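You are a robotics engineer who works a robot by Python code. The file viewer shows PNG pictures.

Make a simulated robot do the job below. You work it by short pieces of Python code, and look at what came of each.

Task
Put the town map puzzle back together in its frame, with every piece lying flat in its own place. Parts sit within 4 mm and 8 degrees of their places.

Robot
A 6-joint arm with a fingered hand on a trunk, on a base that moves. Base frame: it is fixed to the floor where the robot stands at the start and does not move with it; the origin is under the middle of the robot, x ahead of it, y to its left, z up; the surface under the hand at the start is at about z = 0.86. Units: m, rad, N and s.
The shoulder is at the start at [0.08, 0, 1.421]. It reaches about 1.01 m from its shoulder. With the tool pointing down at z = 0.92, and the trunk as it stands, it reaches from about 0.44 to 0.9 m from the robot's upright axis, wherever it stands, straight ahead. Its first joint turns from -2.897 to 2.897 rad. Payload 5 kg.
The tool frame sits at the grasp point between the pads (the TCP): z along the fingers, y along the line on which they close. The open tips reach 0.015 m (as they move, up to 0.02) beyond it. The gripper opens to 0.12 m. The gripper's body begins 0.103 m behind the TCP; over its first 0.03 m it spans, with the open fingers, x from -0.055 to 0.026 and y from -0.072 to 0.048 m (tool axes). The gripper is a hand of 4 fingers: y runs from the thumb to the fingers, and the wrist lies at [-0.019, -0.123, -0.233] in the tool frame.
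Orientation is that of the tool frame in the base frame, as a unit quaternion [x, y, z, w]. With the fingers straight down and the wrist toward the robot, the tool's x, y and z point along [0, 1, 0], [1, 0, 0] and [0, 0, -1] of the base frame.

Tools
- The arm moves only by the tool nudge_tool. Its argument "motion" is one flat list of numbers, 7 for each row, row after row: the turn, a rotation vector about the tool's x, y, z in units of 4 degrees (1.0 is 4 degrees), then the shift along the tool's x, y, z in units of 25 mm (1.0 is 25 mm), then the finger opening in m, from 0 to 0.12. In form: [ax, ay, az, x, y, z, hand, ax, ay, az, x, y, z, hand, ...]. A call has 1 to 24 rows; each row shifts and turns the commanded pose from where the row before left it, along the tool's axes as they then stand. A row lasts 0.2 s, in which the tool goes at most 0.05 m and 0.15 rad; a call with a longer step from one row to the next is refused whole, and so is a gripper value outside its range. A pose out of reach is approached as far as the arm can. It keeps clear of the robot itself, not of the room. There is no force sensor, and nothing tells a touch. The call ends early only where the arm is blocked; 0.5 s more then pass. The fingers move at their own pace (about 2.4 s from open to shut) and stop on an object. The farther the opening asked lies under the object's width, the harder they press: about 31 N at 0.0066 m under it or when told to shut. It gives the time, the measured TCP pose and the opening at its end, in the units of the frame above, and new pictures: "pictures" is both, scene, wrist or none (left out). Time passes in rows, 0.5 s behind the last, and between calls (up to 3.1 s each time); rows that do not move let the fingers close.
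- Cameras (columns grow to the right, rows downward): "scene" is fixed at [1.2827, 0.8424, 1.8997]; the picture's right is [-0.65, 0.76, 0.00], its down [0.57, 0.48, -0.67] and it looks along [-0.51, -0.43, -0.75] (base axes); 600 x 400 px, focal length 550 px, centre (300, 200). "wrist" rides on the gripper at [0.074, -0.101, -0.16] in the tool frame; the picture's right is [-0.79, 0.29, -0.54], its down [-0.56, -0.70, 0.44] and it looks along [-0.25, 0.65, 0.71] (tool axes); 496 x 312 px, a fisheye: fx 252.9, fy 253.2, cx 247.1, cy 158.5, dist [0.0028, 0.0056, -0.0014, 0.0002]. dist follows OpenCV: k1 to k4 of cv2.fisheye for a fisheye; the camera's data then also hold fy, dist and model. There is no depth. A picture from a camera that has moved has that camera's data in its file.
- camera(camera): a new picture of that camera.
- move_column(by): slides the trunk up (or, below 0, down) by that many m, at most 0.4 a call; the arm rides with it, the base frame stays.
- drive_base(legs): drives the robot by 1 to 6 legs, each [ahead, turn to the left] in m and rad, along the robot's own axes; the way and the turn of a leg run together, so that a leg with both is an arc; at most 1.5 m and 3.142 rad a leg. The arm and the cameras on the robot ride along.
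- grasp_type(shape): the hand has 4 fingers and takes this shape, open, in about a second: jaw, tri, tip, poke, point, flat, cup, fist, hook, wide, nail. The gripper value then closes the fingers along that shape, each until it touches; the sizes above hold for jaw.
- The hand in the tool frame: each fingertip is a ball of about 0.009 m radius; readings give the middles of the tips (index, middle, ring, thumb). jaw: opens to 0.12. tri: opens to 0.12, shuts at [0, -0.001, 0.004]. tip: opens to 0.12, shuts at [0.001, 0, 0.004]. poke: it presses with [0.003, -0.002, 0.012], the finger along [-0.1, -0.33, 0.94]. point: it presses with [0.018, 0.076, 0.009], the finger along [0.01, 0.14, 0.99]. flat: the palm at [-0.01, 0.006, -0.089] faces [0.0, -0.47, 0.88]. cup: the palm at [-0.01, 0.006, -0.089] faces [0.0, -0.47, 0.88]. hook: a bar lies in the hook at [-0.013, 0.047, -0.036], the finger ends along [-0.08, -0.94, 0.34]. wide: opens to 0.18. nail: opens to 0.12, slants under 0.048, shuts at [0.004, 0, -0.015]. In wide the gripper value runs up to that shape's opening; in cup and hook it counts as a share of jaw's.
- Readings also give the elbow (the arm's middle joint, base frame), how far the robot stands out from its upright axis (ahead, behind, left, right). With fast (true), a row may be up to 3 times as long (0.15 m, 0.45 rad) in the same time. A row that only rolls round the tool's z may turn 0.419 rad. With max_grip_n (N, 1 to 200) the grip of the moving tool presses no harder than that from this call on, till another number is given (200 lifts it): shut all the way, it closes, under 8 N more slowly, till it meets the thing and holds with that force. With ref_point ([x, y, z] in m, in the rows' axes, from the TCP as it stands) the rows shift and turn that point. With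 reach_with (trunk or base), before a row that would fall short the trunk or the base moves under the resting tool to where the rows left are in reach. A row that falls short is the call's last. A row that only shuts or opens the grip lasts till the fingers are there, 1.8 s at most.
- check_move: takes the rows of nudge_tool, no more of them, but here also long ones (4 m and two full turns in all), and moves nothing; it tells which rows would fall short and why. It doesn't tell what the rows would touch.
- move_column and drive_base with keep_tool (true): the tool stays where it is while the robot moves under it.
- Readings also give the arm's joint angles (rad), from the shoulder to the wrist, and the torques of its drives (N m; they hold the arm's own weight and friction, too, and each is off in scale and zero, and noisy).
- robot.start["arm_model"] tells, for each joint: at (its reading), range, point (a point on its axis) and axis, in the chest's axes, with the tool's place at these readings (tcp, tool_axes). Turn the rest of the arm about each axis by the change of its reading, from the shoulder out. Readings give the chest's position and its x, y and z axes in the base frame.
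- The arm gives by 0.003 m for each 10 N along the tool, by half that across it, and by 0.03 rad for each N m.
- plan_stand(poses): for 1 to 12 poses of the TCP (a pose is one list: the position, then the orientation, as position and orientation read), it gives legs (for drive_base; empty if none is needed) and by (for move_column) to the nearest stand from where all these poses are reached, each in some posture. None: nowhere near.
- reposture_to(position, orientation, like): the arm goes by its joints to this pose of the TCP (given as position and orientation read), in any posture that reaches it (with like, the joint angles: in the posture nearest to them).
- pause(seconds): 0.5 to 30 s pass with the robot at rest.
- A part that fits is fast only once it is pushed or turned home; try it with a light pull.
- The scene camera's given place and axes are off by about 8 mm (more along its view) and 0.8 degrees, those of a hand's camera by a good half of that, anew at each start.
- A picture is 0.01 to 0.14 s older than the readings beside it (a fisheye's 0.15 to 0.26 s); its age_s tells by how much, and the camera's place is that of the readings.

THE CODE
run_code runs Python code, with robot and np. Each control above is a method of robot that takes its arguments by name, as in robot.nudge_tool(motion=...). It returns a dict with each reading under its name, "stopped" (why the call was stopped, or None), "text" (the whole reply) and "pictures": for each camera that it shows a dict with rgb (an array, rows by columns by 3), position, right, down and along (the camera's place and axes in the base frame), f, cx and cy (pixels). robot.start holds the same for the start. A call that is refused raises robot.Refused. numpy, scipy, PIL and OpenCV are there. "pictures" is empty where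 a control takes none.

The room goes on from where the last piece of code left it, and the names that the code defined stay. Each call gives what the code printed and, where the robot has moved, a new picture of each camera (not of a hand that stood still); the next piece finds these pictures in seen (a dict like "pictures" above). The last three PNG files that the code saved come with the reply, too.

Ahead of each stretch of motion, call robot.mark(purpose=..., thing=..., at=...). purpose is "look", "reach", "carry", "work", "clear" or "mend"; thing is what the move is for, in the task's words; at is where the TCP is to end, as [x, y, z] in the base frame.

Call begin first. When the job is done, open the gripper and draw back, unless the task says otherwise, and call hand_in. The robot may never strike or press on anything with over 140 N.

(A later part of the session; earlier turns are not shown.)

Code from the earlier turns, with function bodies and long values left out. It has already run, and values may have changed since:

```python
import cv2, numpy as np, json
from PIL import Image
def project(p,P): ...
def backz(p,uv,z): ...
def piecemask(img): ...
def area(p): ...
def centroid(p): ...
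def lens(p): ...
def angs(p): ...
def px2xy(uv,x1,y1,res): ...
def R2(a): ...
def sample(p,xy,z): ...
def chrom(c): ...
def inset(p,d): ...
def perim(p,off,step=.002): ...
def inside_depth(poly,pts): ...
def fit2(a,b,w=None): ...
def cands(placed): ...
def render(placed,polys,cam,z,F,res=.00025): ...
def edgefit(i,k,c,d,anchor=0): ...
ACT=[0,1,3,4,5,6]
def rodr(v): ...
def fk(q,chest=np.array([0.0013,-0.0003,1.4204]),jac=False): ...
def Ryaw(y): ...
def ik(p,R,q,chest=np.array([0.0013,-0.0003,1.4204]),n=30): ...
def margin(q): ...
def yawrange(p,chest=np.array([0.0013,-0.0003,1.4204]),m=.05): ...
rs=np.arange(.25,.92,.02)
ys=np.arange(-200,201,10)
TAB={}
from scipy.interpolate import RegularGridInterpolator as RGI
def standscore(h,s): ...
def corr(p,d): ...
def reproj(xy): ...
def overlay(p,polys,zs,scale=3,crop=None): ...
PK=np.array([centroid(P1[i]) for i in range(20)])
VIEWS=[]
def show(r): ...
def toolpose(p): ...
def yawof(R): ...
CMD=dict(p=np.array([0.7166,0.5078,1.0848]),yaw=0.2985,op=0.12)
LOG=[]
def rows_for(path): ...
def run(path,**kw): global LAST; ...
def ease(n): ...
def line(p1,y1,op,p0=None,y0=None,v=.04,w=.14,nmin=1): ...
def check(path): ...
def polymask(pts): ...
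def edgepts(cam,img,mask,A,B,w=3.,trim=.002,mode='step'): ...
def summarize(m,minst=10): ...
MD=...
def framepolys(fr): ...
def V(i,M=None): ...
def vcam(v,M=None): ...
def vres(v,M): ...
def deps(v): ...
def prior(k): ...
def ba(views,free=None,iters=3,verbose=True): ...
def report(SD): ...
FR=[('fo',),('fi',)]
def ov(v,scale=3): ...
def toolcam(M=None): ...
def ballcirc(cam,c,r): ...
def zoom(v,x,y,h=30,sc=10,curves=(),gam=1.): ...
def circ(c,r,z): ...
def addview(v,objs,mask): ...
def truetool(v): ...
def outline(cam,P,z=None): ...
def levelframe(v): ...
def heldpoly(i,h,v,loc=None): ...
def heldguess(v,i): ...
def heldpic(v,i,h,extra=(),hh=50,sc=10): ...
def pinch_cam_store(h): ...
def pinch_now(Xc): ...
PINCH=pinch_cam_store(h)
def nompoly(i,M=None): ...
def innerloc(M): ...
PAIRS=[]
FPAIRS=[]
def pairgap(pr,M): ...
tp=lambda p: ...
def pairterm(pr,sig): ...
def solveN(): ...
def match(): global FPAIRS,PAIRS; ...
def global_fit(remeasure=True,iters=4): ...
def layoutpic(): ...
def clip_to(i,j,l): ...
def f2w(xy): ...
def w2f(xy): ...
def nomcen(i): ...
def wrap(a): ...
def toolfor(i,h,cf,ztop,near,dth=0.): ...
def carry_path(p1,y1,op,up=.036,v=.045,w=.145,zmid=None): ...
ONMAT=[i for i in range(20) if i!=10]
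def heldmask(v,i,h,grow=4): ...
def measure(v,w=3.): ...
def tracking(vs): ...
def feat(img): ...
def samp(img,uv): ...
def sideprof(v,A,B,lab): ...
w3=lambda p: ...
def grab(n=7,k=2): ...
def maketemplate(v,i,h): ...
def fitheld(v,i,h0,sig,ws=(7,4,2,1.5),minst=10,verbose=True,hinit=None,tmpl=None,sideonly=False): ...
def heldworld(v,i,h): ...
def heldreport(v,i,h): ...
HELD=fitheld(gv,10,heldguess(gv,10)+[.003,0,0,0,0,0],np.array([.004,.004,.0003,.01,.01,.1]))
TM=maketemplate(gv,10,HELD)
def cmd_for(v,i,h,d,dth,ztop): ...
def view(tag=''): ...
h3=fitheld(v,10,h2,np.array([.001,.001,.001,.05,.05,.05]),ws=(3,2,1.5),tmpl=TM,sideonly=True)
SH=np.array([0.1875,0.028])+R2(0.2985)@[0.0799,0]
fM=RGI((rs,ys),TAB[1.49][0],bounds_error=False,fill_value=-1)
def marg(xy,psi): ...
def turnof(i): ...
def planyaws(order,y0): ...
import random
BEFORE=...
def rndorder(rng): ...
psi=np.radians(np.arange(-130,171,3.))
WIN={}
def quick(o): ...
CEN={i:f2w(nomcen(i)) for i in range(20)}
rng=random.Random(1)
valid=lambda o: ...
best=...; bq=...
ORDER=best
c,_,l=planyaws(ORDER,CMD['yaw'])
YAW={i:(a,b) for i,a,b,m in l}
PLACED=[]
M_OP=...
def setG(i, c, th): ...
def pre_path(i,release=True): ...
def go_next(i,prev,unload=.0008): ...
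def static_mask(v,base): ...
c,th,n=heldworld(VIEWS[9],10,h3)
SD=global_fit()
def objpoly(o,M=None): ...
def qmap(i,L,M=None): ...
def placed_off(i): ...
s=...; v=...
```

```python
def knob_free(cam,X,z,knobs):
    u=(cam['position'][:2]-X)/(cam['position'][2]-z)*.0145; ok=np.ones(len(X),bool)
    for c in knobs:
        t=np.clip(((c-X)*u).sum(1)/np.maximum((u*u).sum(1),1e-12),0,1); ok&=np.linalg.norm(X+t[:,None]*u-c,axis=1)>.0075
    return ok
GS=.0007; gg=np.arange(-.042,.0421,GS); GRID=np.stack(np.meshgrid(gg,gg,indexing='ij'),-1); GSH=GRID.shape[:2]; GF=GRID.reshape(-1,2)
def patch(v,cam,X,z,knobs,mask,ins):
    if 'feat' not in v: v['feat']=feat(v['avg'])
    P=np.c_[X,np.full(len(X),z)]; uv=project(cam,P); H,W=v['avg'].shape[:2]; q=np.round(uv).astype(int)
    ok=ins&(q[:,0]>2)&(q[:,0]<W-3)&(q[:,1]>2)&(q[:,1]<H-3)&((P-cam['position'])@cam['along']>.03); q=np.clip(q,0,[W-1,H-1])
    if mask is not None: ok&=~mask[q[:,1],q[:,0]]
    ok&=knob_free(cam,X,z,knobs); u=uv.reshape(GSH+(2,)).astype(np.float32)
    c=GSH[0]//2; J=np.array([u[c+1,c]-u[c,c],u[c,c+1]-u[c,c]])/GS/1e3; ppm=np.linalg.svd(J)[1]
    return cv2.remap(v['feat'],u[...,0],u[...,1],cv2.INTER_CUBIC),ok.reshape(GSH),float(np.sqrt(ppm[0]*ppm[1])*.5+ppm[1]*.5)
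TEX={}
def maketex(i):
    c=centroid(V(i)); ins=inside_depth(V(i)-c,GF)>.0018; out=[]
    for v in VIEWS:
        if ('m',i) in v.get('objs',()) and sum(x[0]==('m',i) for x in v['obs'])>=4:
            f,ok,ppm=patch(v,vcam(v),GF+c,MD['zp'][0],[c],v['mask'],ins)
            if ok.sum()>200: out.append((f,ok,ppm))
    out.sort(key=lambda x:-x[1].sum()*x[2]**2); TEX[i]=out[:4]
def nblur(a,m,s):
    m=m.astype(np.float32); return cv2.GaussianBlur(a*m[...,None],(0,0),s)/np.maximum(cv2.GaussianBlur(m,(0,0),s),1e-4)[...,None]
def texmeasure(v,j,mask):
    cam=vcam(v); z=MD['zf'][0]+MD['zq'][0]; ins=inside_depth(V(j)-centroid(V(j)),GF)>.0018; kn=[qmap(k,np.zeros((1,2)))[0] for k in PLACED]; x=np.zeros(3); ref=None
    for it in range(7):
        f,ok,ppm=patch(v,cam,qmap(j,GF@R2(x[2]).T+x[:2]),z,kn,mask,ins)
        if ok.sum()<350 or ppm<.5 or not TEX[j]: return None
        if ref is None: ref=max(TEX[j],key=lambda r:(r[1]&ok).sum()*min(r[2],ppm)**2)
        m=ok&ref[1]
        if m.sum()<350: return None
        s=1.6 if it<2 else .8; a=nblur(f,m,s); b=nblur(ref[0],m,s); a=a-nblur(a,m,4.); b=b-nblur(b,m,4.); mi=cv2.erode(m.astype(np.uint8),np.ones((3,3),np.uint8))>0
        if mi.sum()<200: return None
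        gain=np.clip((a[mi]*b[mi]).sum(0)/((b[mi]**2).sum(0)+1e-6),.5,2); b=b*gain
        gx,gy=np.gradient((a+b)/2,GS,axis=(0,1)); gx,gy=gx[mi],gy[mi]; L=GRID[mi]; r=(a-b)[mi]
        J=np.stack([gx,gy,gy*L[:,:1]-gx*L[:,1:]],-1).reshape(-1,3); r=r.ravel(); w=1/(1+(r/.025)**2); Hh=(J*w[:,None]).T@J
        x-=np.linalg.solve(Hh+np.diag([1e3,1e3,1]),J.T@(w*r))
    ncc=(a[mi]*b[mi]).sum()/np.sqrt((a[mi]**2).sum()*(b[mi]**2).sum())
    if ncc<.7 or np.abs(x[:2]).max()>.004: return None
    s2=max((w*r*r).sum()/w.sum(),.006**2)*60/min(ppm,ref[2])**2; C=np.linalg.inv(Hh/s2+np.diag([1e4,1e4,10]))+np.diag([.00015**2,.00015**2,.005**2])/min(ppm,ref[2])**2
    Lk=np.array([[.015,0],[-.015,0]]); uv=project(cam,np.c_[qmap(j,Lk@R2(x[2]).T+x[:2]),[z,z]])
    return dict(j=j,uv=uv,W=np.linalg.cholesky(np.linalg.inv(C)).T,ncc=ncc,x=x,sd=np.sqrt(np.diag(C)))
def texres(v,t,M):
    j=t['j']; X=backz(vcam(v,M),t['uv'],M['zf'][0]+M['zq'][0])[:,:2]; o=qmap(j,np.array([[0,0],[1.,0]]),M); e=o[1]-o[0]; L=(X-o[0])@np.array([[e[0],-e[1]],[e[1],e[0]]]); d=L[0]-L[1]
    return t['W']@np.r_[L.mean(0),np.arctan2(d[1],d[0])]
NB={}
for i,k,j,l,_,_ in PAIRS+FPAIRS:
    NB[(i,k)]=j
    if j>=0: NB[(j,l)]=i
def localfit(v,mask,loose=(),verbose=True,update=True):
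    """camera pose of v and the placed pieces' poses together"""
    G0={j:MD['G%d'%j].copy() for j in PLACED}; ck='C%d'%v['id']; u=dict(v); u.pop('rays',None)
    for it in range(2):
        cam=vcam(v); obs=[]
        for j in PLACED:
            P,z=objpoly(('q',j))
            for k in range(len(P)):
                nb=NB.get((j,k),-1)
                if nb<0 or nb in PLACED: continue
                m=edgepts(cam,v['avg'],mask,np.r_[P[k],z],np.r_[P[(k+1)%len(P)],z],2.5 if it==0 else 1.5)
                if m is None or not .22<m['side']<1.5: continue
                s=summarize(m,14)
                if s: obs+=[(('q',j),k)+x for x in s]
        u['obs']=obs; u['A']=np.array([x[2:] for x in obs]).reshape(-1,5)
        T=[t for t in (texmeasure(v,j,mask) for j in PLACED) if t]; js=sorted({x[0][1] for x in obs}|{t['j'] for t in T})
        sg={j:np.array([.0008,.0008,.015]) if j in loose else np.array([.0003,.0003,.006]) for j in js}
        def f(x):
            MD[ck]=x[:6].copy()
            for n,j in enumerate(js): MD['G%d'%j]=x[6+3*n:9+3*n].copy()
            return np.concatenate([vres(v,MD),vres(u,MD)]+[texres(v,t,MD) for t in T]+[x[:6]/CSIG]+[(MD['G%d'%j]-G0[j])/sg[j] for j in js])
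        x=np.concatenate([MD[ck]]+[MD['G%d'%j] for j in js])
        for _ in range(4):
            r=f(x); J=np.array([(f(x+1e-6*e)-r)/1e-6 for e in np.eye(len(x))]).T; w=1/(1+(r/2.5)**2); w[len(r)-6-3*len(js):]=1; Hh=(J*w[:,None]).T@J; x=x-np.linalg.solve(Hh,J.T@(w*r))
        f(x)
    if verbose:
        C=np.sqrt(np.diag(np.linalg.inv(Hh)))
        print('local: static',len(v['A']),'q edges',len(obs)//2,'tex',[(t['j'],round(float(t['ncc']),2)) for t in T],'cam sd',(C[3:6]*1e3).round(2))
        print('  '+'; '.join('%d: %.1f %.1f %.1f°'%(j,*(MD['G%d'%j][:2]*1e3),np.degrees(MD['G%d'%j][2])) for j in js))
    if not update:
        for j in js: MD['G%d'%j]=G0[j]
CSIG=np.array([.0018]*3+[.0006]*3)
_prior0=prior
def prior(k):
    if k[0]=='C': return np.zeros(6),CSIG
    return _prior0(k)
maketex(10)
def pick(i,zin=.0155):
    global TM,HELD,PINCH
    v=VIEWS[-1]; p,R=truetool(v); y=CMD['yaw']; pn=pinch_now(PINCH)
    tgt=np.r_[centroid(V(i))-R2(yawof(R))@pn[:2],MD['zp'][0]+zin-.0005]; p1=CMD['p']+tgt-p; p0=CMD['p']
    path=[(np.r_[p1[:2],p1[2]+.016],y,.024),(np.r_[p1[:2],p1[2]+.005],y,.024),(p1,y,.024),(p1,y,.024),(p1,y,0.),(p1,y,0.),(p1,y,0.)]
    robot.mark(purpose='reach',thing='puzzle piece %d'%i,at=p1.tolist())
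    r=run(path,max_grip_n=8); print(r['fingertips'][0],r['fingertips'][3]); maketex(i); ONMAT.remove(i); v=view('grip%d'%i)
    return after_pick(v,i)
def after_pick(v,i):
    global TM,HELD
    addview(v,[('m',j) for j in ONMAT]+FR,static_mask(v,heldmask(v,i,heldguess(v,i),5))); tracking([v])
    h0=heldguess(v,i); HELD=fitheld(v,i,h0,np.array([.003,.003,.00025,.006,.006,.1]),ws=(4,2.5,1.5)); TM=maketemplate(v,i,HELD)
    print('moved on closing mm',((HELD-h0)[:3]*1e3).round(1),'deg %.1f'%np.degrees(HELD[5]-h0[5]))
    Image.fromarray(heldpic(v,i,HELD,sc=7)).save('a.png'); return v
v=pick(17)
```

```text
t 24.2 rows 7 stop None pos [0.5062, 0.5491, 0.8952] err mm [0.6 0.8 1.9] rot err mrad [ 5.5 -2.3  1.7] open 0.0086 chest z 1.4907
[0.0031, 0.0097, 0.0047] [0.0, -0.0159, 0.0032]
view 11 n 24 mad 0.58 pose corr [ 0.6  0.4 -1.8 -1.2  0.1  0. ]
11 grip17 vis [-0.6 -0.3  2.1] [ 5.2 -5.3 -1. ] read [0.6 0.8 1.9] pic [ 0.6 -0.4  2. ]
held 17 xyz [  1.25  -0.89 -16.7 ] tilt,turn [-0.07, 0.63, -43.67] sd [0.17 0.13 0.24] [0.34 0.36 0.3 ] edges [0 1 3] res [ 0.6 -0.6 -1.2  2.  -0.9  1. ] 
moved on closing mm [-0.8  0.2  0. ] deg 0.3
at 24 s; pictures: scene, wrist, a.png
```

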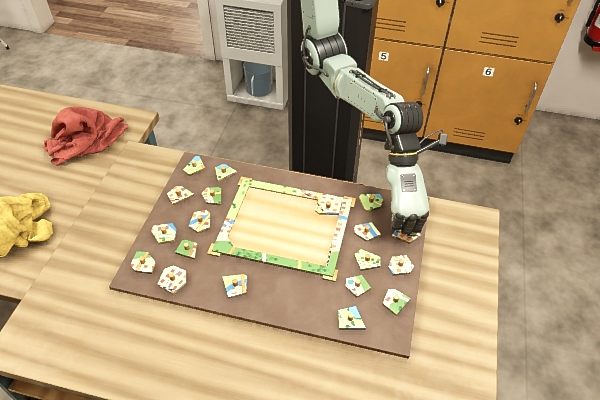

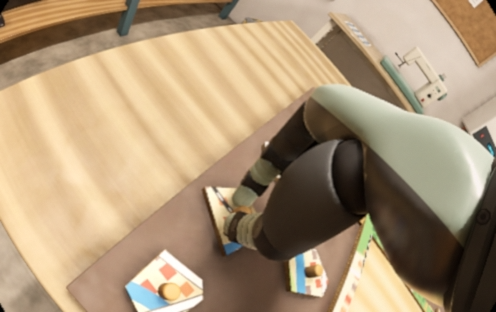

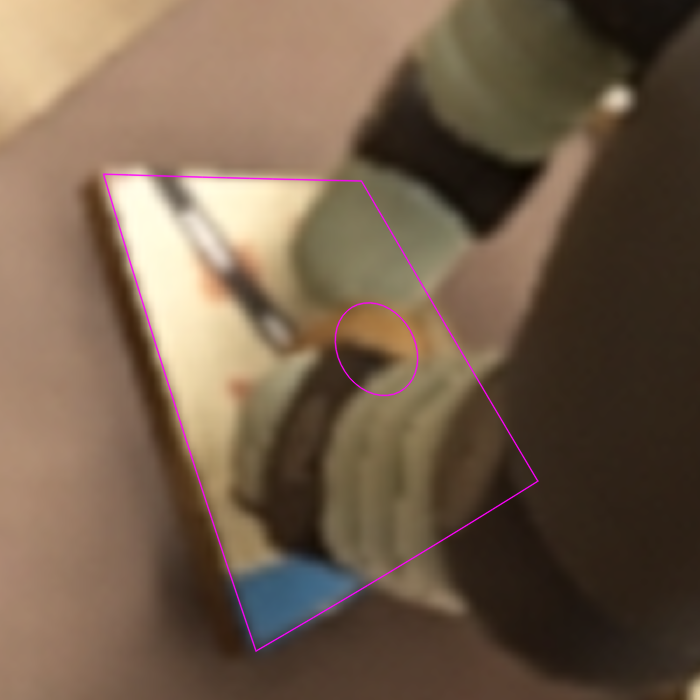

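```python
COL={10:0,17:0,8:0,6:0,2:1,4:1,15:1,3:1,14:2,5:2,19:2,13:2,1:3,18:3,16:3,12:3,11:4,0:4,9:4,7:4}
ROW={10:0,2:0,14:0,1:0,11:0,17:1,4:1,5:1,18:1,0:1,8:2,15:2,19:2,16:2,9:2,6:3,3:3,13:3,12:3,7:3}
def goal(i): return np.array([[-.5,-1.,0,1.,.5][COL[i]],[-.5,-1.,1.,.5][ROW[i]]])*1e-3
def fpoly(i,d,dth=0.): p=nompoly(i); c=centroid(p); return (p-c)@R2(dth).T+c+d
def normals(p): e=np.roll(p,-1,0)-p; e/=np.linalg.norm(e,axis=1,keepdims=True); return np.c_[e[:,1],-e[:,0]]
WALLIN=.0003
def gaps(i,D,dth=0.):
    """clearance of piece i at offsets D (n,2) to the walls and every placed piece near it"""
    p=fpoly(i,np.zeros(2),dth); out={}; I=innerloc(MD); n=-normals(I)
    for k in range(5):
        g=((p-I[k])@n[k]).min()-WALLIN
        if g<.006: out['w%d'%k]=g+D@n[k]
    for j in PLACED:
        if j==i: continue
        q=fpoly(j,MD['G%d'%j][:2],MD['G%d'%j][2]); N=np.vstack([normals(q),-normals(p)]); s=(p@N.T).min(0)-(q@N.T).max(0)
        if s.max()<.007: out[j]=(s+D@N.T).max(1)
    return out
g1=np.arange(-.005,.00501,.0001); DG=np.stack(np.meshgrid(g1,g1),-1).reshape(-1,2)
def plan(i,verbose=True):
    G=gaps(i,DG); mn=np.min(list(G.values()),0); last=len(PLACED)>=18
    cost=((DG-goal(i))**2).sum(1)*1e6+30*np.clip((.00025-mn)*1e3,0,None)**2
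    t=np.argmin(cost); d=np.argmax(np.minimum(mn,.002)-.15*np.linalg.norm(DG-DG[t],axis=1))
    if verbose: print('plan',i,'target',(DG[t]*1e3).round(1),{k:round(float(g[t])*1e3,1) for k,g in G.items()},'drop',(DG[d]*1e3).round(1),{k:round(float(g[d])*1e3,1) for k,g in G.items()})
    return DG[t],DG[d]
def zseat(): return MD['zf'][0]+MD['zq'][0]
def carry(i):
    t,d=plan(i); p1,y1=toolfor(i,HELD,nomcen(i)+d,zseat()+.0112,YAW[i][1]); path=carry_path(p1,y1,0.)
    assert len(path)<=24,len(path)
    tx=check(path); assert 'every row is in reach' in tx,tx
    robot.mark(purpose='carry',thing='puzzle piece %d'%i,at=[*p1[:2],p1[2]-.011])
    r=run(path); return look_held(i,'hov',HELD)
def look_held(i,tag,h0,sig=np.array([.001,.001,.0005,.04,.04,.05]),v=None):
    global HNOW
    if v is None: v=view(tag+str(i))
    hm=heldmask(v,i,h0,4); addview(v,[('m',j) for j in ONMAT]+FR,static_mask(v,hm)); localfit(v,hm); tracking([v])
    HNOW=fitheld(v,i,h0,sig,ws=(3,2,1.5),tmpl=TM,sideonly=True); d,dth,z=heldreport(v,i,HNOW)
    print('gaps now',{k:round(float(g[0])*1e3,1) for k,g in gaps(i,d[None],dth).items()})
    cam=vcam(v); ex=[outline(cam,*objpoly(('fi',)))]+[outline(cam,*objpoly(('q',j))) for j in PLACED if np.linalg.norm(nomcen(j)-nomcen(i))<.09]
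    Image.fromarray(np.hstack([heldpic(v,i,HNOW,ex,hh=64,sc=6),zoom(v,240,212,h=64,sc=6)])).save('a.png'); return v
v=carry(17)
```

```text
plan 17 target [-0.5 -1. ] {'w4': 0.3, 10: 0.3} drop [1.3 1.1] {'w4': 2.1, 10: 2.0}
t 26.9 rows 11 stop None pos [0.5977, 0.3914, 0.9115] err mm [-2.   2.   1.3] rot err mrad [ 0.4  2.8 -1.4] open 0.0088 chest z 1.4907
view 12 n 100 mad 0.83 pose corr [ 1.3  1.5 -0.6 -0.8  2.3 -0.7]
local: static 100 q edges 0 tex [(10, 0.92)] cam sd [0.04 0.04 0.08]
  10: -0.2 -0.1 0.1°
12 hov17 vis [-2.6  3.6  1.6] [-1.1  2.3 -2.2] read [-2.   2.   1.3] pic [-1.7  1.3  2.3]
held 17 xyz [  2.17  -2.04 -18.1 ] tilt,turn [-0.03, 0.56, -43.98] sd [0.1  0.06 0.16] [0.05 0.06 0.03] edges [0 1 3] res [-2.6  0.7 -3.2 -1.4 -0.9 -1.9] tex 0.02
piece 17 off nominal mm [-1.58  0.1 ] deg -0.44 top above rim 14.36 tilt(frame) deg [0.4 0.6]
gaps now {'w4': -1.0, 10: 1.3}
at 27 s; pictures: scene, wrist, a.png
```

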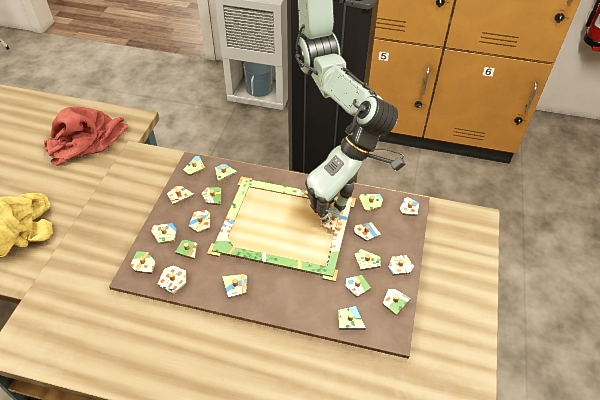

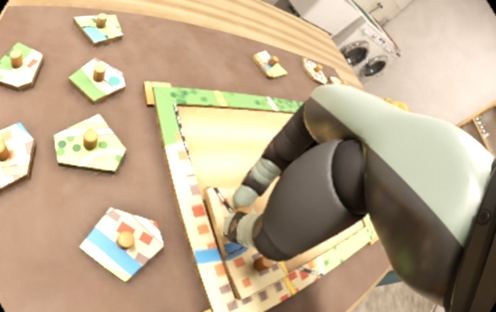

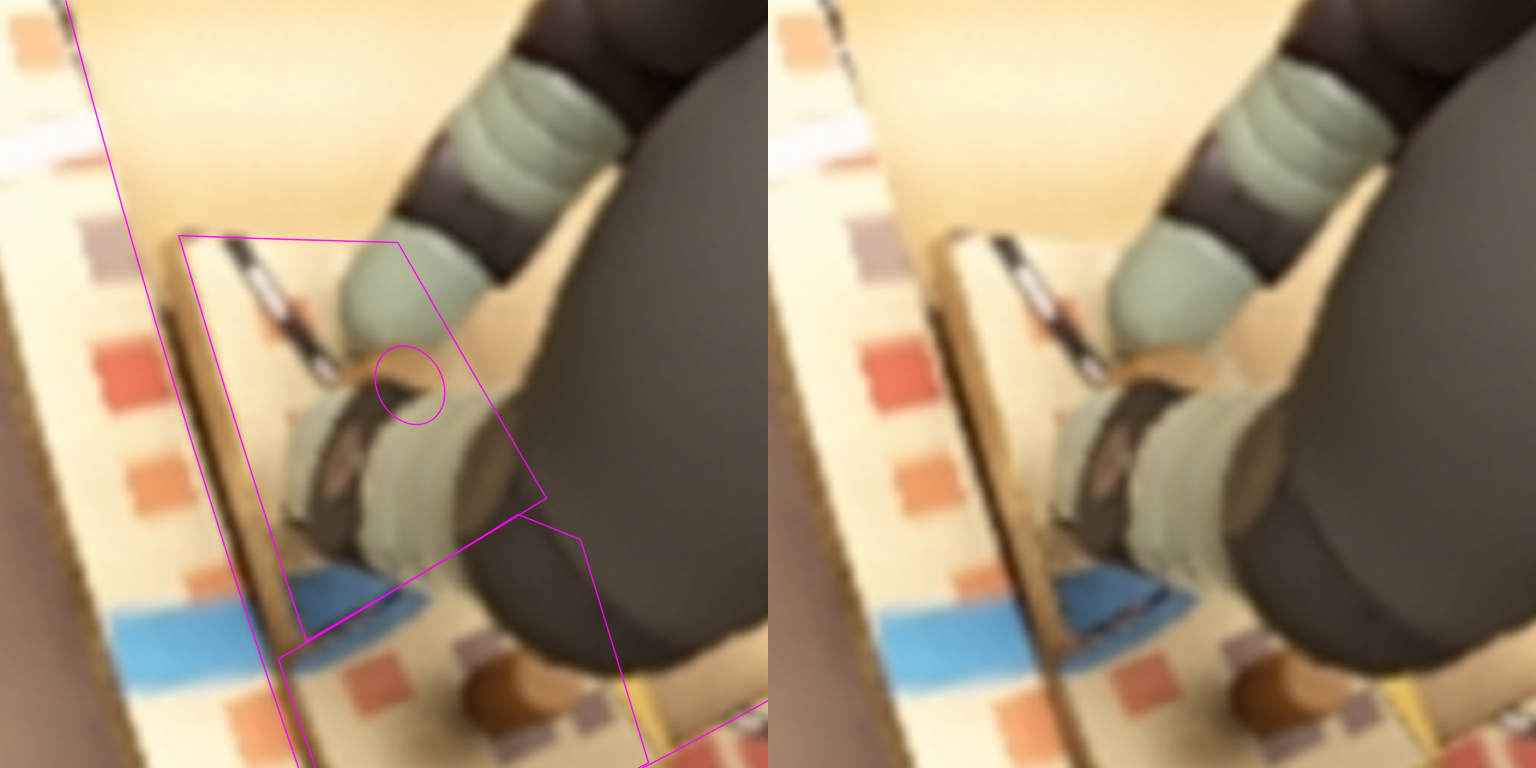

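```python
CH=np.array([0.1872,0.028,1.4905]); RB=rodr([0,0,.2985])
def ikw(p,yaw,q): return ik(RB.T@(p-CH),RB.T@Ryaw(yaw),np.array(q,float),np.zeros(3),50)[0]
def jointlog(n0=0):
    qp=None
    for c,r in LOG[n0:]:
        q=np.array(r['joint angles']); qc=ikw(c['p'],c['yaw'],q)
        print(r['t'],'dq',None if qp is None else ((qc-qp)[ACT]*1e3).round(0),'err',((q-qc)[ACT]*1e3).round(1),'chest',((np.array(r['chest position'])-CH)*1e3).round(1),'hd',round(np.arctan2(r['chest axes'][0][1],r['chest axes'][0][0])*1e3,1),'tq',np.array(r['joint torques'])[ACT]); qp=qc
np.set_printoptions(suppress=True,linewidth=200)
jointlog()
```

```text
10.3 dq None err [-0.3 -4.5  9.2  0.3 -0.7 -1.4] chest [ 0.1 -0.2 -0.2] hd 298.6 tq [ 0.08 18.43 14.09  0.43  1.05  0.13]
11.6 dq [  37.   27. -213.   41.  167.  -95.] err [-2.   0.8  0.8 -1.4 -3.4  2.9] chest [ 0.1  0.  -0.2] hd 298.6 tq [-0.81 19.38 13.57  0.48  0.77  0.24]
12.8 dq [  1.   4. -90.  15.  81. -32.] err [-2.6  1.8  2.  -4.  -4.7  4. ] chest [ 0.2  0.  -0.2] hd 298.6 tq [ 0.   18.98 13.8   0.53  0.86  0.13]
14.1 dq [  0.   1. -12.   2.  10.  -4.] err [-2.6  1.   2.5 -2.  -3.9  4.2] chest [ 0.1 -0.3 -0.2] hd 298.6 tq [-0.37 19.52 13.15  0.52  0.92  0.24]
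16.7 dq [-170. -669.  921. -182. -183.  335.] err [-5.2 -0.3  3.4 -4.6 -3.7  4.5] chest [-0.2 -0.3 -0.2] hd 298.5 tq [-0.06  6.71 14.15  0.26  1.04  0.21]
18.0 dq [-25. -17. -15. -27.  38.  41.] err [-6.5  3.   4.3 -4.9 -7.8  2.2] chest [ 1.4 -0.7 -0.2] hd 298.4 tq [-0.95  5.65 12.6   0.54  0.94  0.25]
18.3 dq [ 1. -0. -6.  1.  6. -2.] err [-5.3  1.4  8.4 -1.8 -8.2  1.9] chest [-0.3 -0.9  0.3] hd 298.5 tq [-1.12  4.43 10.36  0.35  0.58  0.02]
19.4 dq [  0.   4.  29.  -2. -33.   5.] err [-5.3  0.1  2.7 -2.1 -5.5  1.3] chest [ 0.  -0.5  0.2] hd 298.7 tq [ 0.8   6.59 13.97  0.32  1.03  0.2 ]
21.3 dq [-468.  302. -286. -381.  -52.  614.] err [-2.9  2.1  0.5 -1.1 -2.5  1.6] chest [ 0.2 -0.5  0.2] hd 298.5 tq [-0.74 13.76 14.28 -0.09  1.13  0.18]
24.2 dq [ -1.  -5. -81.  -8.  83.  24.] err [-3.6 -2.3  7.5 -1.7 -1.1  0.5] chest [ 0.1 -0.6  0.2] hd 298.6 tq [-0.69 11.21 10.92 -0.03  0.57  0.07]
26.9 dq [ 140.  -32.   90. -371. -463.  799.] err [-3.9  2.1  1.4  0.9 -8.9  0. ] chest [ 0.2 -0.5  0.2] hd 298.6 tq [-1.7  11.56 12.1  -0.82  0.58 -0.03]
at 27 s; pictures: none, as the robot has not moved
```

```python
def refresh(i):
    """after a global fit, measure the held piece again in its grasp view and in the last view"""
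    global HELD,TM,HNOW
    gv=[v for v in VIEWS if v.get('tag')=='grip%d'%i][-1]; h0=heldguess(gv,i); h0[:2]=HELD[:2]; h0[5]=HELD[5]
    HELD=fitheld(gv,i,h0,np.array([.003,.003,.00025,.006,.006,.1]),ws=(2.5,1.5),verbose=False); TM=maketemplate(gv,i,HELD)
    v=VIEWS[-1]; localfit(v,heldmask(v,i,HNOW,4),verbose=False)
    HNOW=fitheld(v,i,HELD,np.array([.001,.001,.0007,.04,.04,.05]),ws=(3,2,1.5),tmpl=TM,sideonly=True); heldreport(v,i,HNOW)
def seat(i,press=.0008):
    v=VIEWS[-1]; t,d=plan(i); zs=zseat(); c,th,n=heldworld(v,i,HNOW)
    wp=[(d,min(c[2],zs+.0108)),(d,zs+.0095),(d,zs+.005),(d,zs+.0012)]
    if np.linalg.norm(t-d)>.0004: wp+=[((t+d)/2,zs+.0008),(t,zs+.0008)]
    wp+=[(t,zs-press)]
    path=[cmd_for(v,i,HNOW,np.array(a),0,z)+(0.,) for a,z in wp]
    robot.mark(purpose='carry',thing='puzzle piece %d'%i,at=path[-1][0].tolist())
    r=run(path); print('torque change',(np.array(r['joint torques'])-v['read']['joint torques']).round(1))
    return look_held(i,'seat',HNOW,np.array([.001,.001,.0007,.04,.04,.05]))
SD=global_fit(); report(SD); print('gap',MD['gap'],'pinch',pinch_now(PINCH)); refresh(17)
v=seat(17)
```

```text
DW [-0.7  1.7  5.1  2.9  1.2  4.8] +- [0.8 0.7 0.9 1.3 1.1 1.8]
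zp [879.6] +- [2.4]
zf [880.2] +- [2.4]
fr [  530.1   379.2 -1131.1   241.1   191.5    21.1    24.1] +- [0.3 0.3 1.  0.3 0.2 0.1 0.5]
bias [177.6 259.7 117.3 213.8] +- [30.3 30.  63.1 76. ]
gap [0.00114508] pinch [ 0.00206726 -0.00046533 -0.0162689 ]
held 17 xyz [  1.66  -1.85 -17.31] tilt,turn [0.0, 0.61, -43.81] sd [0.1  0.07 0.17] [0.06 0.05 0.05] edges [0 1 3] res [-2.7  0.9 -3.2 -1.4 -0.9 -1.7] tex 0.02
piece 17 off nominal mm [-1.61  0.23] deg -0.33 top above rim 14.41 tilt(frame) deg [0.4 0.6]
plan 17 target [-0.5 -1. ] {'w4': 0.3, 10: 0.3} drop [1.2 1.1] {'w4': 2.0, 10: 2.0}
t 28.6 rows 7 stop None pos [0.599, 0.3876, 0.9001] err mm [-0.1 -0.3  2.1] rot err mrad [ 0.4  2.8 -5.6] open 0.0089 chest z 1.4908
torque change [ 0.8 -1.3 -0.1 -0.7  0.1 -0.1  0.2]
view 13 n 102 mad 0.73 pose corr [ 1.1 -0.   2.2 -0.2  2.5  0.8]
local: static 102 q edges 0 tex [(10, 0.92)] cam sd [0.04 0.03 0.07]
  10: 0.3 -0.3 0.5°
13 seat17 vis [-1.3  1.8  2.3] [-1.8  1.2 -5.7] read [-0.1 -0.3  2.1] pic [-1.1 -0.7  1.5]
held 17 xyz [  1.71  -1.83 -17.44] tilt,turn [0.05, 0.12, -44.36] sd [0.1  0.06 0.16] [0.07 0.07 0.04] edges [0 1 3] res [-0.2  0.9 -1.9 -0.7 -0.5 -2.7] tex 0.01
piece 17 off nominal mm [ 1.03 -0.52] deg -0.76 top above rim 2.67 tilt(frame) deg [0.1 0.2]
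gaps now {'w4': 1.5, 10: 0.3}
at 29 s; pictures: scene, wrist, a.png
```

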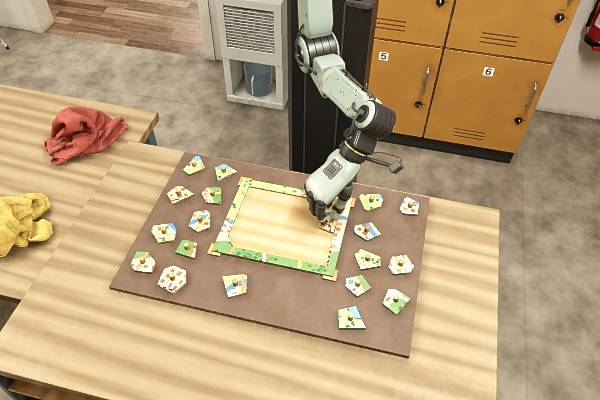

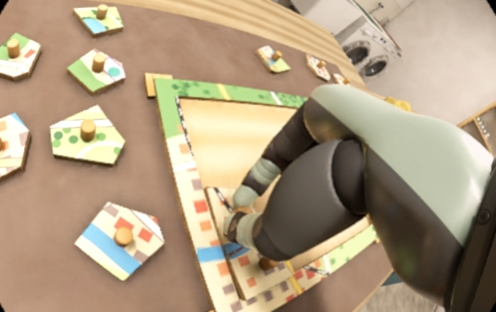

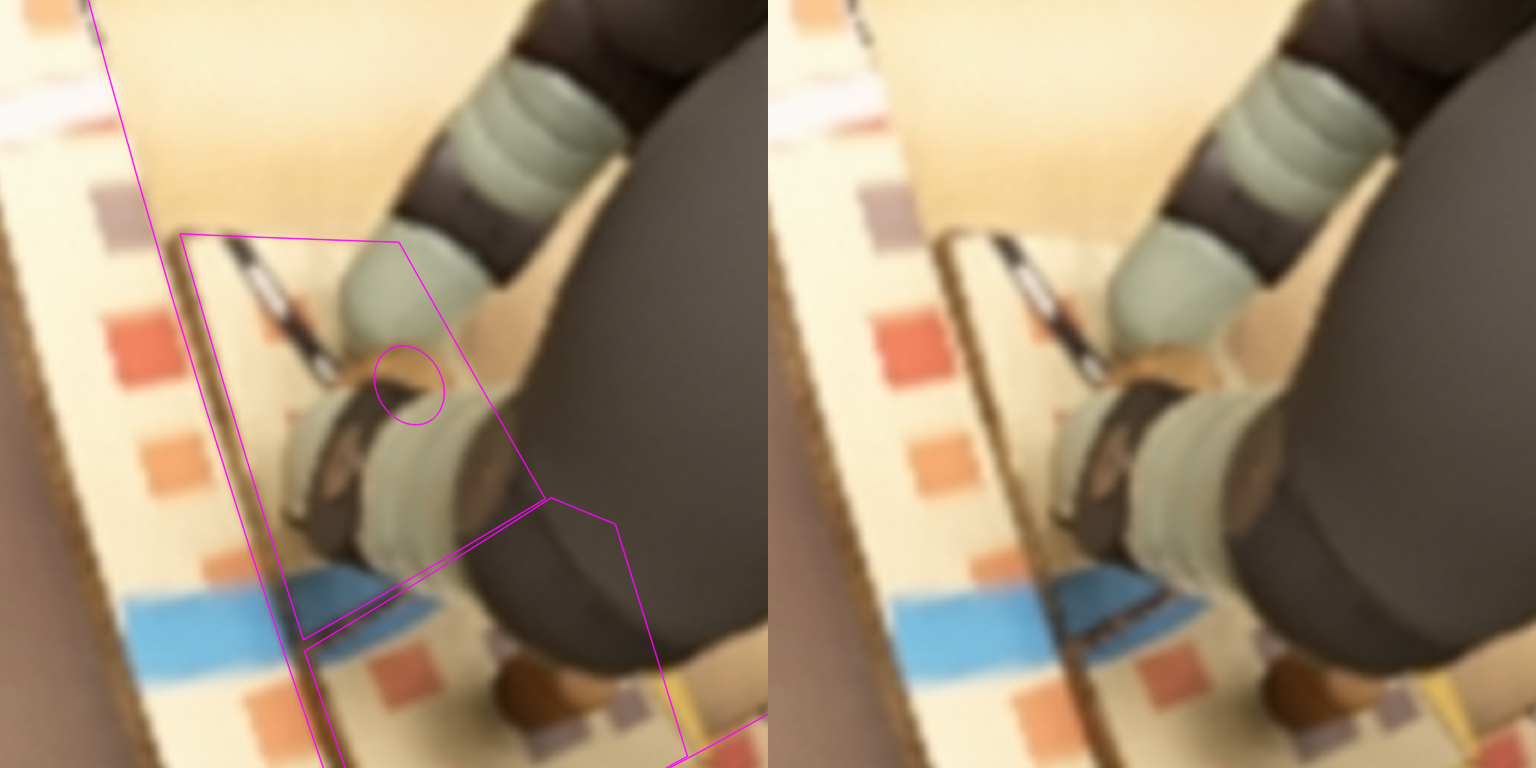

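```python
def finish(i,nxt,unload=.0006):
    v=VIEWS[-1]; c,th,n=heldworld(v,i,HNOW); d=w2f(c[:2])-nomcen(i); dth=wrap(th-MD['fr'][2]-MD['N%d'%i][2]); t,_=plan(i,False); pre=[]
    if np.linalg.norm(t-d)>.0007 or abs(dth)>.02:
        p,y=cmd_for(v,i,HNOW,t,0,c[2]+unload); pre=[(p,y,0.),(p,y,0.)]; d=t; dth=0; print('last slide')
    else: p,y=CMD['p']+[0,0,unload],CMD['yaw']
    MD['G%d'%i]=np.r_[d,dth]; PLACED.append(i)
    rel=pre+[(p,y,.024),(p,y,.024)]
    if nxt is None: return rel
    keep=dict(CMD); CMD['p']=p; CMD['yaw']=y; path=pre_path(nxt); tx=check(path); CMD.update(keep)
    assert 'every row is in reach' in tx,tx
    robot.mark(purpose='clear',thing='puzzle piece %d'%i,at=path[0][0].tolist()); run(rel+path[:1])
    robot.mark(purpose='reach',thing='puzzle piece %d'%nxt,at=[*path[-1][0][:2],MD['zp'][0]+.0175]); run(path[1:])
    v=view('pre%d'%nxt); addview(v,[('m',j) for j in ONMAT]+FR,static_mask(v,M_OP))
    SD=global_fit(); report(SD); print('gap',MD['gap'],'pinch',pinch_now(PINCH)); localfit(v,M_OP,loose=[i]); tracking([v])
    Image.fromarray(overlay(vcam(v),*zip(*[objpoly(o) for o in v['objs']+[('q',j) for j in PLACED]]),scale=2)).save('a.png'); return v
v=finish(17,6); jointlog(10)
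```

```text
last slide
t 30.8 rows 5 stop None pos [0.5966, 0.39, 0.9072] err mm [-1.4  0.9 -0.4] rot err mrad [-2.8  0.4 -0.4] open 0.0238 chest z 1.4907
t 33.2 rows 10 stop None pos [0.8625, 0.1879, 0.9216] err mm [-0.9  1.2 -1. ] rot err mrad [3.1 6.5 4.6] open 0.0253 chest z 1.4907
view 14 n 60 mad 1.88 pose corr [-0.7  6.1 -0.9 -1.9  4.5 -0.8]
DW [-0.4  1.2  5.6  2.4  1.6  3.5] +- [0.7 0.7 0.8 1.3 1.1 1.7]
zp [879.8] +- [2.4]
zf [880.5] +- [2.4]
fr [  529.2   378.5 -1131.2   241.5   191.8    21.1    24. ] +- [0.3 0.3 0.9 0.2 0.2 0.1 0.3]
bias [178.9 273.6 131.  225.4] +- [28.  27.1 60.1 72.3]
gap [0.00116951] pinch [ 0.00084276 -0.0001771  -0.01574053]
local: static 60 q edges 0 tex [] cam sd [0.06 0.06 0.08]
  
14 pre6 vis [-2.5  3.6  0.1] [1.3 8.  2.1] read [-0.9  1.2 -1. ] pic [-1.2  1.1  0.8]
26.9 dq None err [-3.9  2.1  1.4  0.9 -8.9  0. ] chest [ 0.2 -0.5  0.2] hd 298.6 tq [-1.7  11.56 12.1  -0.82  0.58 -0.03]
28.6 dq [  1. -10. -24.   3.  31.  14.] err [ -2.1   3.9   2.4  -0.8 -11.3   1.6] chest [ 0.  -0.5  0.3] hd 298.6 tq [-0.91 10.26 11.43 -0.75  0.5   0.16]
30.8 dq [ -2.   1.  28.   1. -17. -25.] err [-2.9 -0.7  2.8 -0.1 -6.7 -0.2] chest [-0.1 -0.5  0.2] hd 298.6 tq [-0.78 11.55 12.45 -0.91  0.36  0.12]
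33.2 dq [ 684.  254. -303.  148.  291. -377.] err [ 0.1 -1.8  5.4  7.7 -5.6 -6.5] chest [ 0.1 -0.6  0.2] hd 298.5 tq [-0.82 15.76 12.65 -0.66  0.92  0.18]
at 33 s; pictures: scene, wrist, a.png
```

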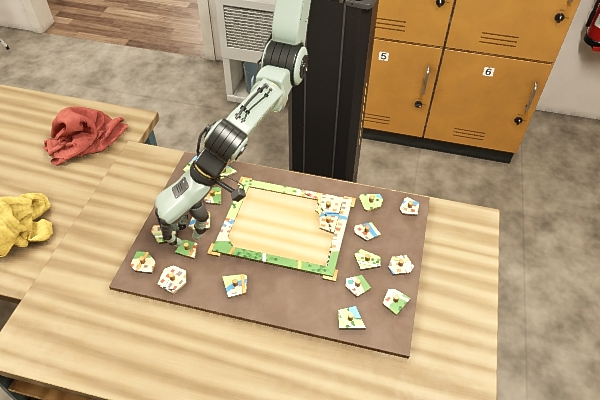

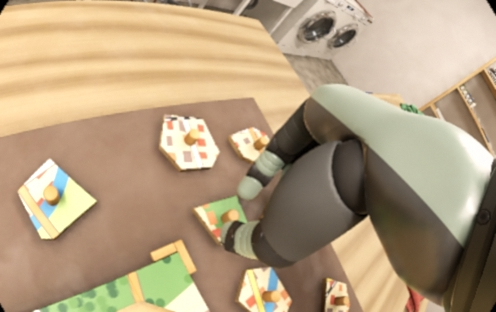

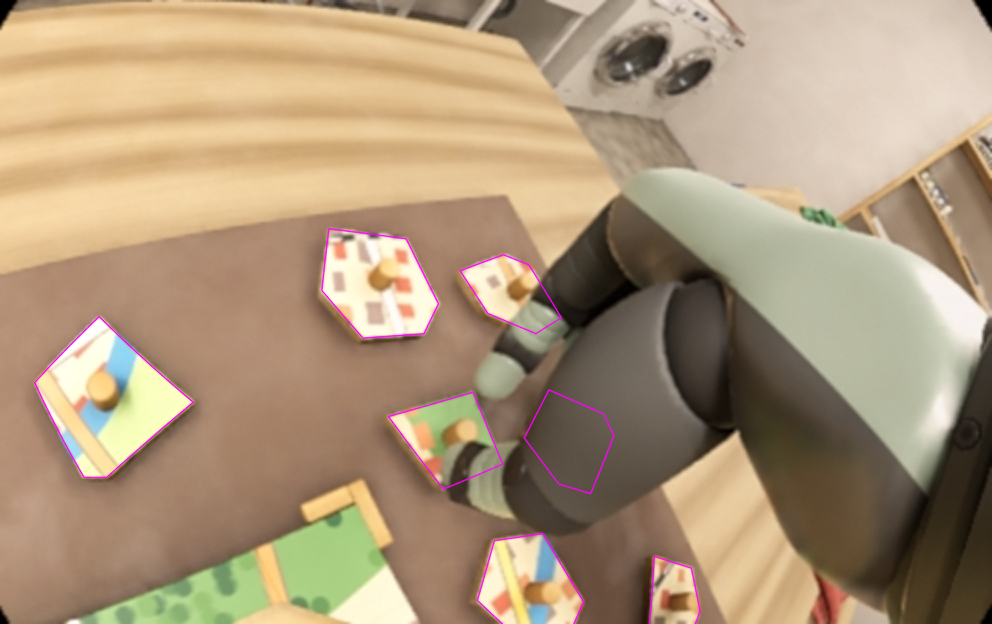

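```python
SD=global_fit(); report(SD); print('pinch',pinch_now(PINCH))
for v in VIEWS: print(v['id'],v.get('tag'),round(np.degrees(yawof(toolpose(v)[1]))),(MD['C%d'%v['id']]*1e3).round(1),'mad %.2f'%(np.median(np.abs(vres(v,MD)))*1.48),len(v['A']))
v=VIEWS[-1]; r=vres(v,MD); sg=np.hypot(v['A'][:,3],np.clip(v['A'][:,4]/.2,0,1)*.12); d={}
for x,e,s in zip(v['obs'],r,sg): d.setdefault(x[0],[]).append('%d:%.1f%s'%(x[1],e*s,'s' if x[6]>.1 else ''))
for o in d: print('   ',o,' '.join(d[o]))
Image.fromarray(ov(v,4)[350:,:1400]).save('a.png')
```

```text
DW [-0.4  1.2  5.6  2.4  1.6  3.6] +- [0.7 0.7 0.8 1.3 1.1 1.7]
zp [879.8] +- [2.4]
zf [880.4] +- [2.4]
fr [  529.2   378.5 -1131.2   241.4   191.8    21.1    23.9] +- [0.3 0.3 0.9 0.2 0.2 0.1 0.3]
bias [181.4 270.1 134.3 224.3] +- [27.9 27.1 60.  72.1]
pinch [ 0.00085441 -0.00016535 -0.01576348]
0 None 0 [ 0.5 -1.8 -1.5 -1.   0.1  0.1] mad 0.67 138
1 None 17 [-0.4 -0.9  1.6  1.1 -0.2 -1.2] mad 0.64 102
2 None 17 [ 0.1 -0.   1.1 -0.2  0.5  0.1] mad 0.67 102
3 app10 58 [-2.6 -1.2 -0.8  0.4  0.1 -0. ] mad 0.60 78
4 pre10 58 [-0.4  1.   1.  -0.6  0.4 -0.5] mad 0.51 68
5 at10 58 [-0.8  0.8 -0.5 -0.9  1.   1.1] mad 0.40 64
6 grip10 58 [-1.  -1.3  1.7  0.1  1.1  0.9] mad 0.44 58
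7 hov10 53 [ 2.7 -1.4 -2.2  1.9  1.1  0. ] mad 0.63 106
8 seat10 52 [ 1.7 -0.4 -0.6  1.1 -1.   0.4] mad 0.55 94
9 press10 52 [ 2.4  1.6 -1.1  0.9 -0.2 -1.2] mad 0.56 94
10 pre17 44 [-3.  -1.5  2.   1.6 -1.9  0.9] mad 0.45 50
11 grip17 44 [ 0.9  0.7 -1.3 -0.6 -0.2 -0.1] mad 0.37 24
12 hov17 -18 [ 1.3  0.3 -0.8 -0.4  0.5 -0.6] mad 0.66 100
13 seat17 -18 [ 1.4 -0.7  2.   0.   1.3  0.7] mad 0.66 102
14 pre6 -28 [ 0.2  3.5 -0.1 -1.3  2.5 -0.6] mad 0.70 60
    ('m', 2) 2:-0.1 2:-0.0 3:0.0 3:0.0 4:-0.0s 4:-0.2s
    ('m', 4) 0:0.1s 0:0.0s 2:-0.1 2:-0.0 3:0.0 3:-0.0 4:-0.1 4:0.2 5:0.1s 5:0.2s
    ('m', 6) 1:0.1 1:-0.3 2:0.1 2:0.2 3:-0.2s 3:-0.1s
    ('m', 7) 0:-0.1s 0:0.1s 2:0.3 2:0.0 3:-0.3 3:0.4 4:0.0 4:-0.1 5:-0.1s 5:-0.1s
    ('m', 8) 0:-0.2s 0:-0.2s 1:0.1s 1:-0.1s 2:0.1 2:-0.1 3:0.0 3:-0.0 4:-0.2 4:0.0 5:-0.2s 5:-0.0s
    ('m', 9) 0:0.0 0:-0.0 1:-0.2s 1:-0.1s 2:0.1s 2:0.0s 3:0.1 3:0.0 4:-0.0 4:0.0
    ('fo',) 1:-0.2 1:-0.2 2:0.1 2:-0.2 2:-0.2 2:-0.2
at 33 s; pictures: a.png
```

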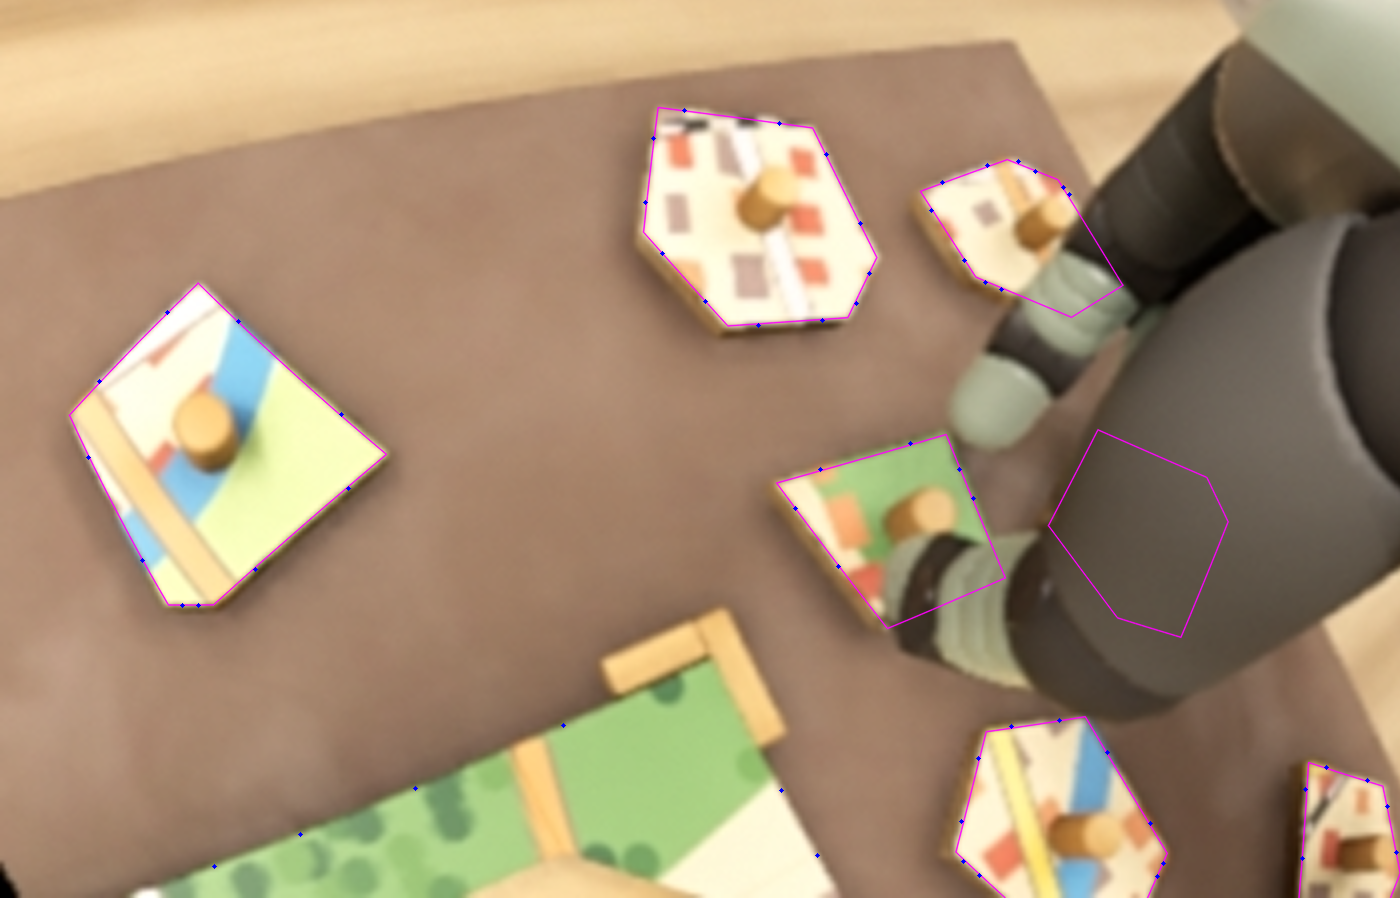

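```python
CSIG=np.array([.0018]*3+[.0009]*3)
PINCH=pinch_cam_store(pinch_now(PINCH)+[-.0003,-.0003,0])
def pick(i,dz=.0007):
    v=VIEWS[-1]; p,R=truetool(v); y=CMD['yaw']; pn=pinch_now(PINCH)
    tgt=np.r_[centroid(V(i))-R2(yawof(R))@pn[:2],MD['zp'][0]-pn[2]+dz]; p1=CMD['p']+tgt-p
    path=[(np.r_[p1[:2],p1[2]+.016],y,.024),(np.r_[p1[:2],p1[2]+.005],y,.024),(p1,y,.024),(p1,y,.024),(p1,y,0.),(p1,y,0.),(p1,y,0.)]
    robot.mark(purpose='reach',thing='puzzle piece %d'%i,at=p1.tolist())
    r=run(path,max_grip_n=8); print(r['fingertips'][0],r['fingertips'][3],'torque change',(np.array(r['joint torques'])-v['read']['joint torques']).round(1)); maketex(i); ONMAT.remove(i); v=view('grip%d'%i)
    return after_pick(v,i)
v=pick(6); print(pinch_now(PINCH))
```

```text
t 35.8 rows 7 stop None pos [0.8665, 0.1823, 0.8959] err mm [-1.1  1.4 -0.2] rot err mrad [1.7 1.  6.3] open 0.0005 chest z 1.4907
[0.0034, 0.0086, 0.0049] [-0.0002, -0.0136, 0.0034] torque change [ 0.8  1.1 -1.   0.  -0.1 -0.1 -0.1]
view 15 n 46 mad 0.93 pose corr [-0.1  0.2 -0.2  0.3  3.5  0.1]
15 grip6 vis [-1.   3.   0.2] [ 0.7 -0.2  2.6] read [-1.1  1.4 -0.2] pic [-1.3 -0.5  0. ]
held 6 xyz [  4.58  -1.49 -16.44] tilt,turn [-0.05, -0.0, 36.33] sd [0.94 3.09 0.25] [0.34 0.34 1.41] edges [3] res [ 0.2 -0.3] 
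moved on closing mm [ 5.6 -0.8  0. ] deg 8.5
[ 0.00055441 -0.00046535 -0.01576348]
at 36 s; pictures: scene, wrist, a.png
```

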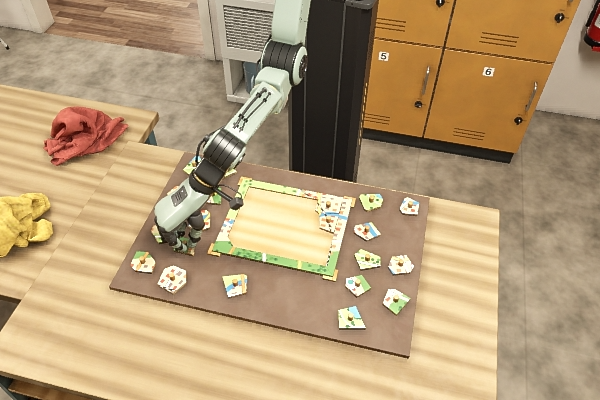

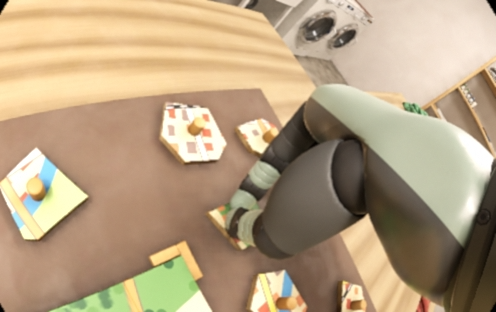

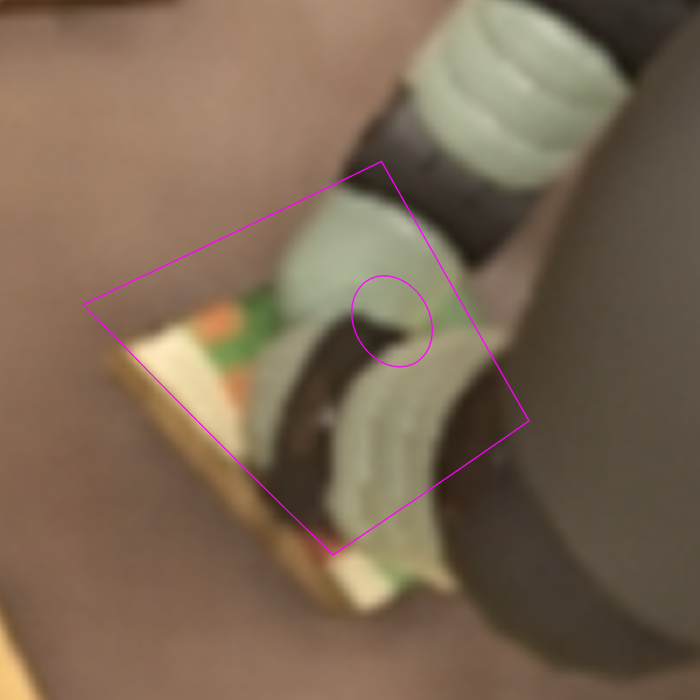

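```python
robot.mark(purpose='mend',thing='puzzle piece 6',at=CMD['p'].tolist())
VIEWS[-1]['tag']='miss6'
r=run([(CMD['p'],CMD['yaw'],.024)]); print(r['fingertips']); v=view('re6')
addview(v,[('m',j) for j in ONMAT]+FR,static_mask(v,heldmask(v,6,heldguess(v,6),16))); tracking([v])
tc=toolcam(); T=[]
for u in (VIEWS[5],VIEWS[6],VIEWS[11],VIEWS[14],VIEWS[15],v):
    T.append(zoom(u,240,212,h=42,sc=6,curves=[ballcirc(tc,np.array(u['read']['fingertips'][j]),.009) for j in(0,3)],gam=.8)); print(u['id'],u['read']['fingertips'][0],u['read']['fingertips'][3])
Image.fromarray(np.vstack([np.hstack(T[:3]),np.hstack(T[3:])])).save('a.png')
```

```text
t 36.8 rows 1 stop None pos [0.8665, 0.1824, 0.896] err mm [-1.1  1.5 -0.1] rot err mrad [1.7 1.  6.3] open 0.022 chest z 1.4907
[[0.0008, 0.0206, 0.0048], [-0.0107, -0.0048, -0.0564], [-0.0329, -0.0079, -0.0655], [0.0003, -0.0221, 0.0046]]
view 16 n 46 mad 0.90 pose corr [-0.6 -0.4 -0.   0.5  3.5  0.1]
16 re6 vis [-0.9  3.   0.2] [ 0.2 -0.9  2.8] read [-1.1  1.5 -0.1] pic [-1.3 -0.5  0.1]
5 [-0.0002, 0.0211, 0.0051] [0.0001, -0.0222, 0.0045]
6 [0.0023, 0.0133, 0.0045] [0.0, -0.0126, 0.0047]
11 [0.0031, 0.0097, 0.0047] [0.0, -0.0159, 0.0032]
14 [0.0018, 0.0212, 0.0053] [-0.0012, -0.0229, 0.0031]
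15 [0.0034, 0.0086, 0.0049] [-0.0002, -0.0136, 0.0034]
16 [0.0008, 0.0206, 0.0048] [0.0003, -0.0221, 0.0046]
at 37 s; pictures: scene, wrist, a.png
```

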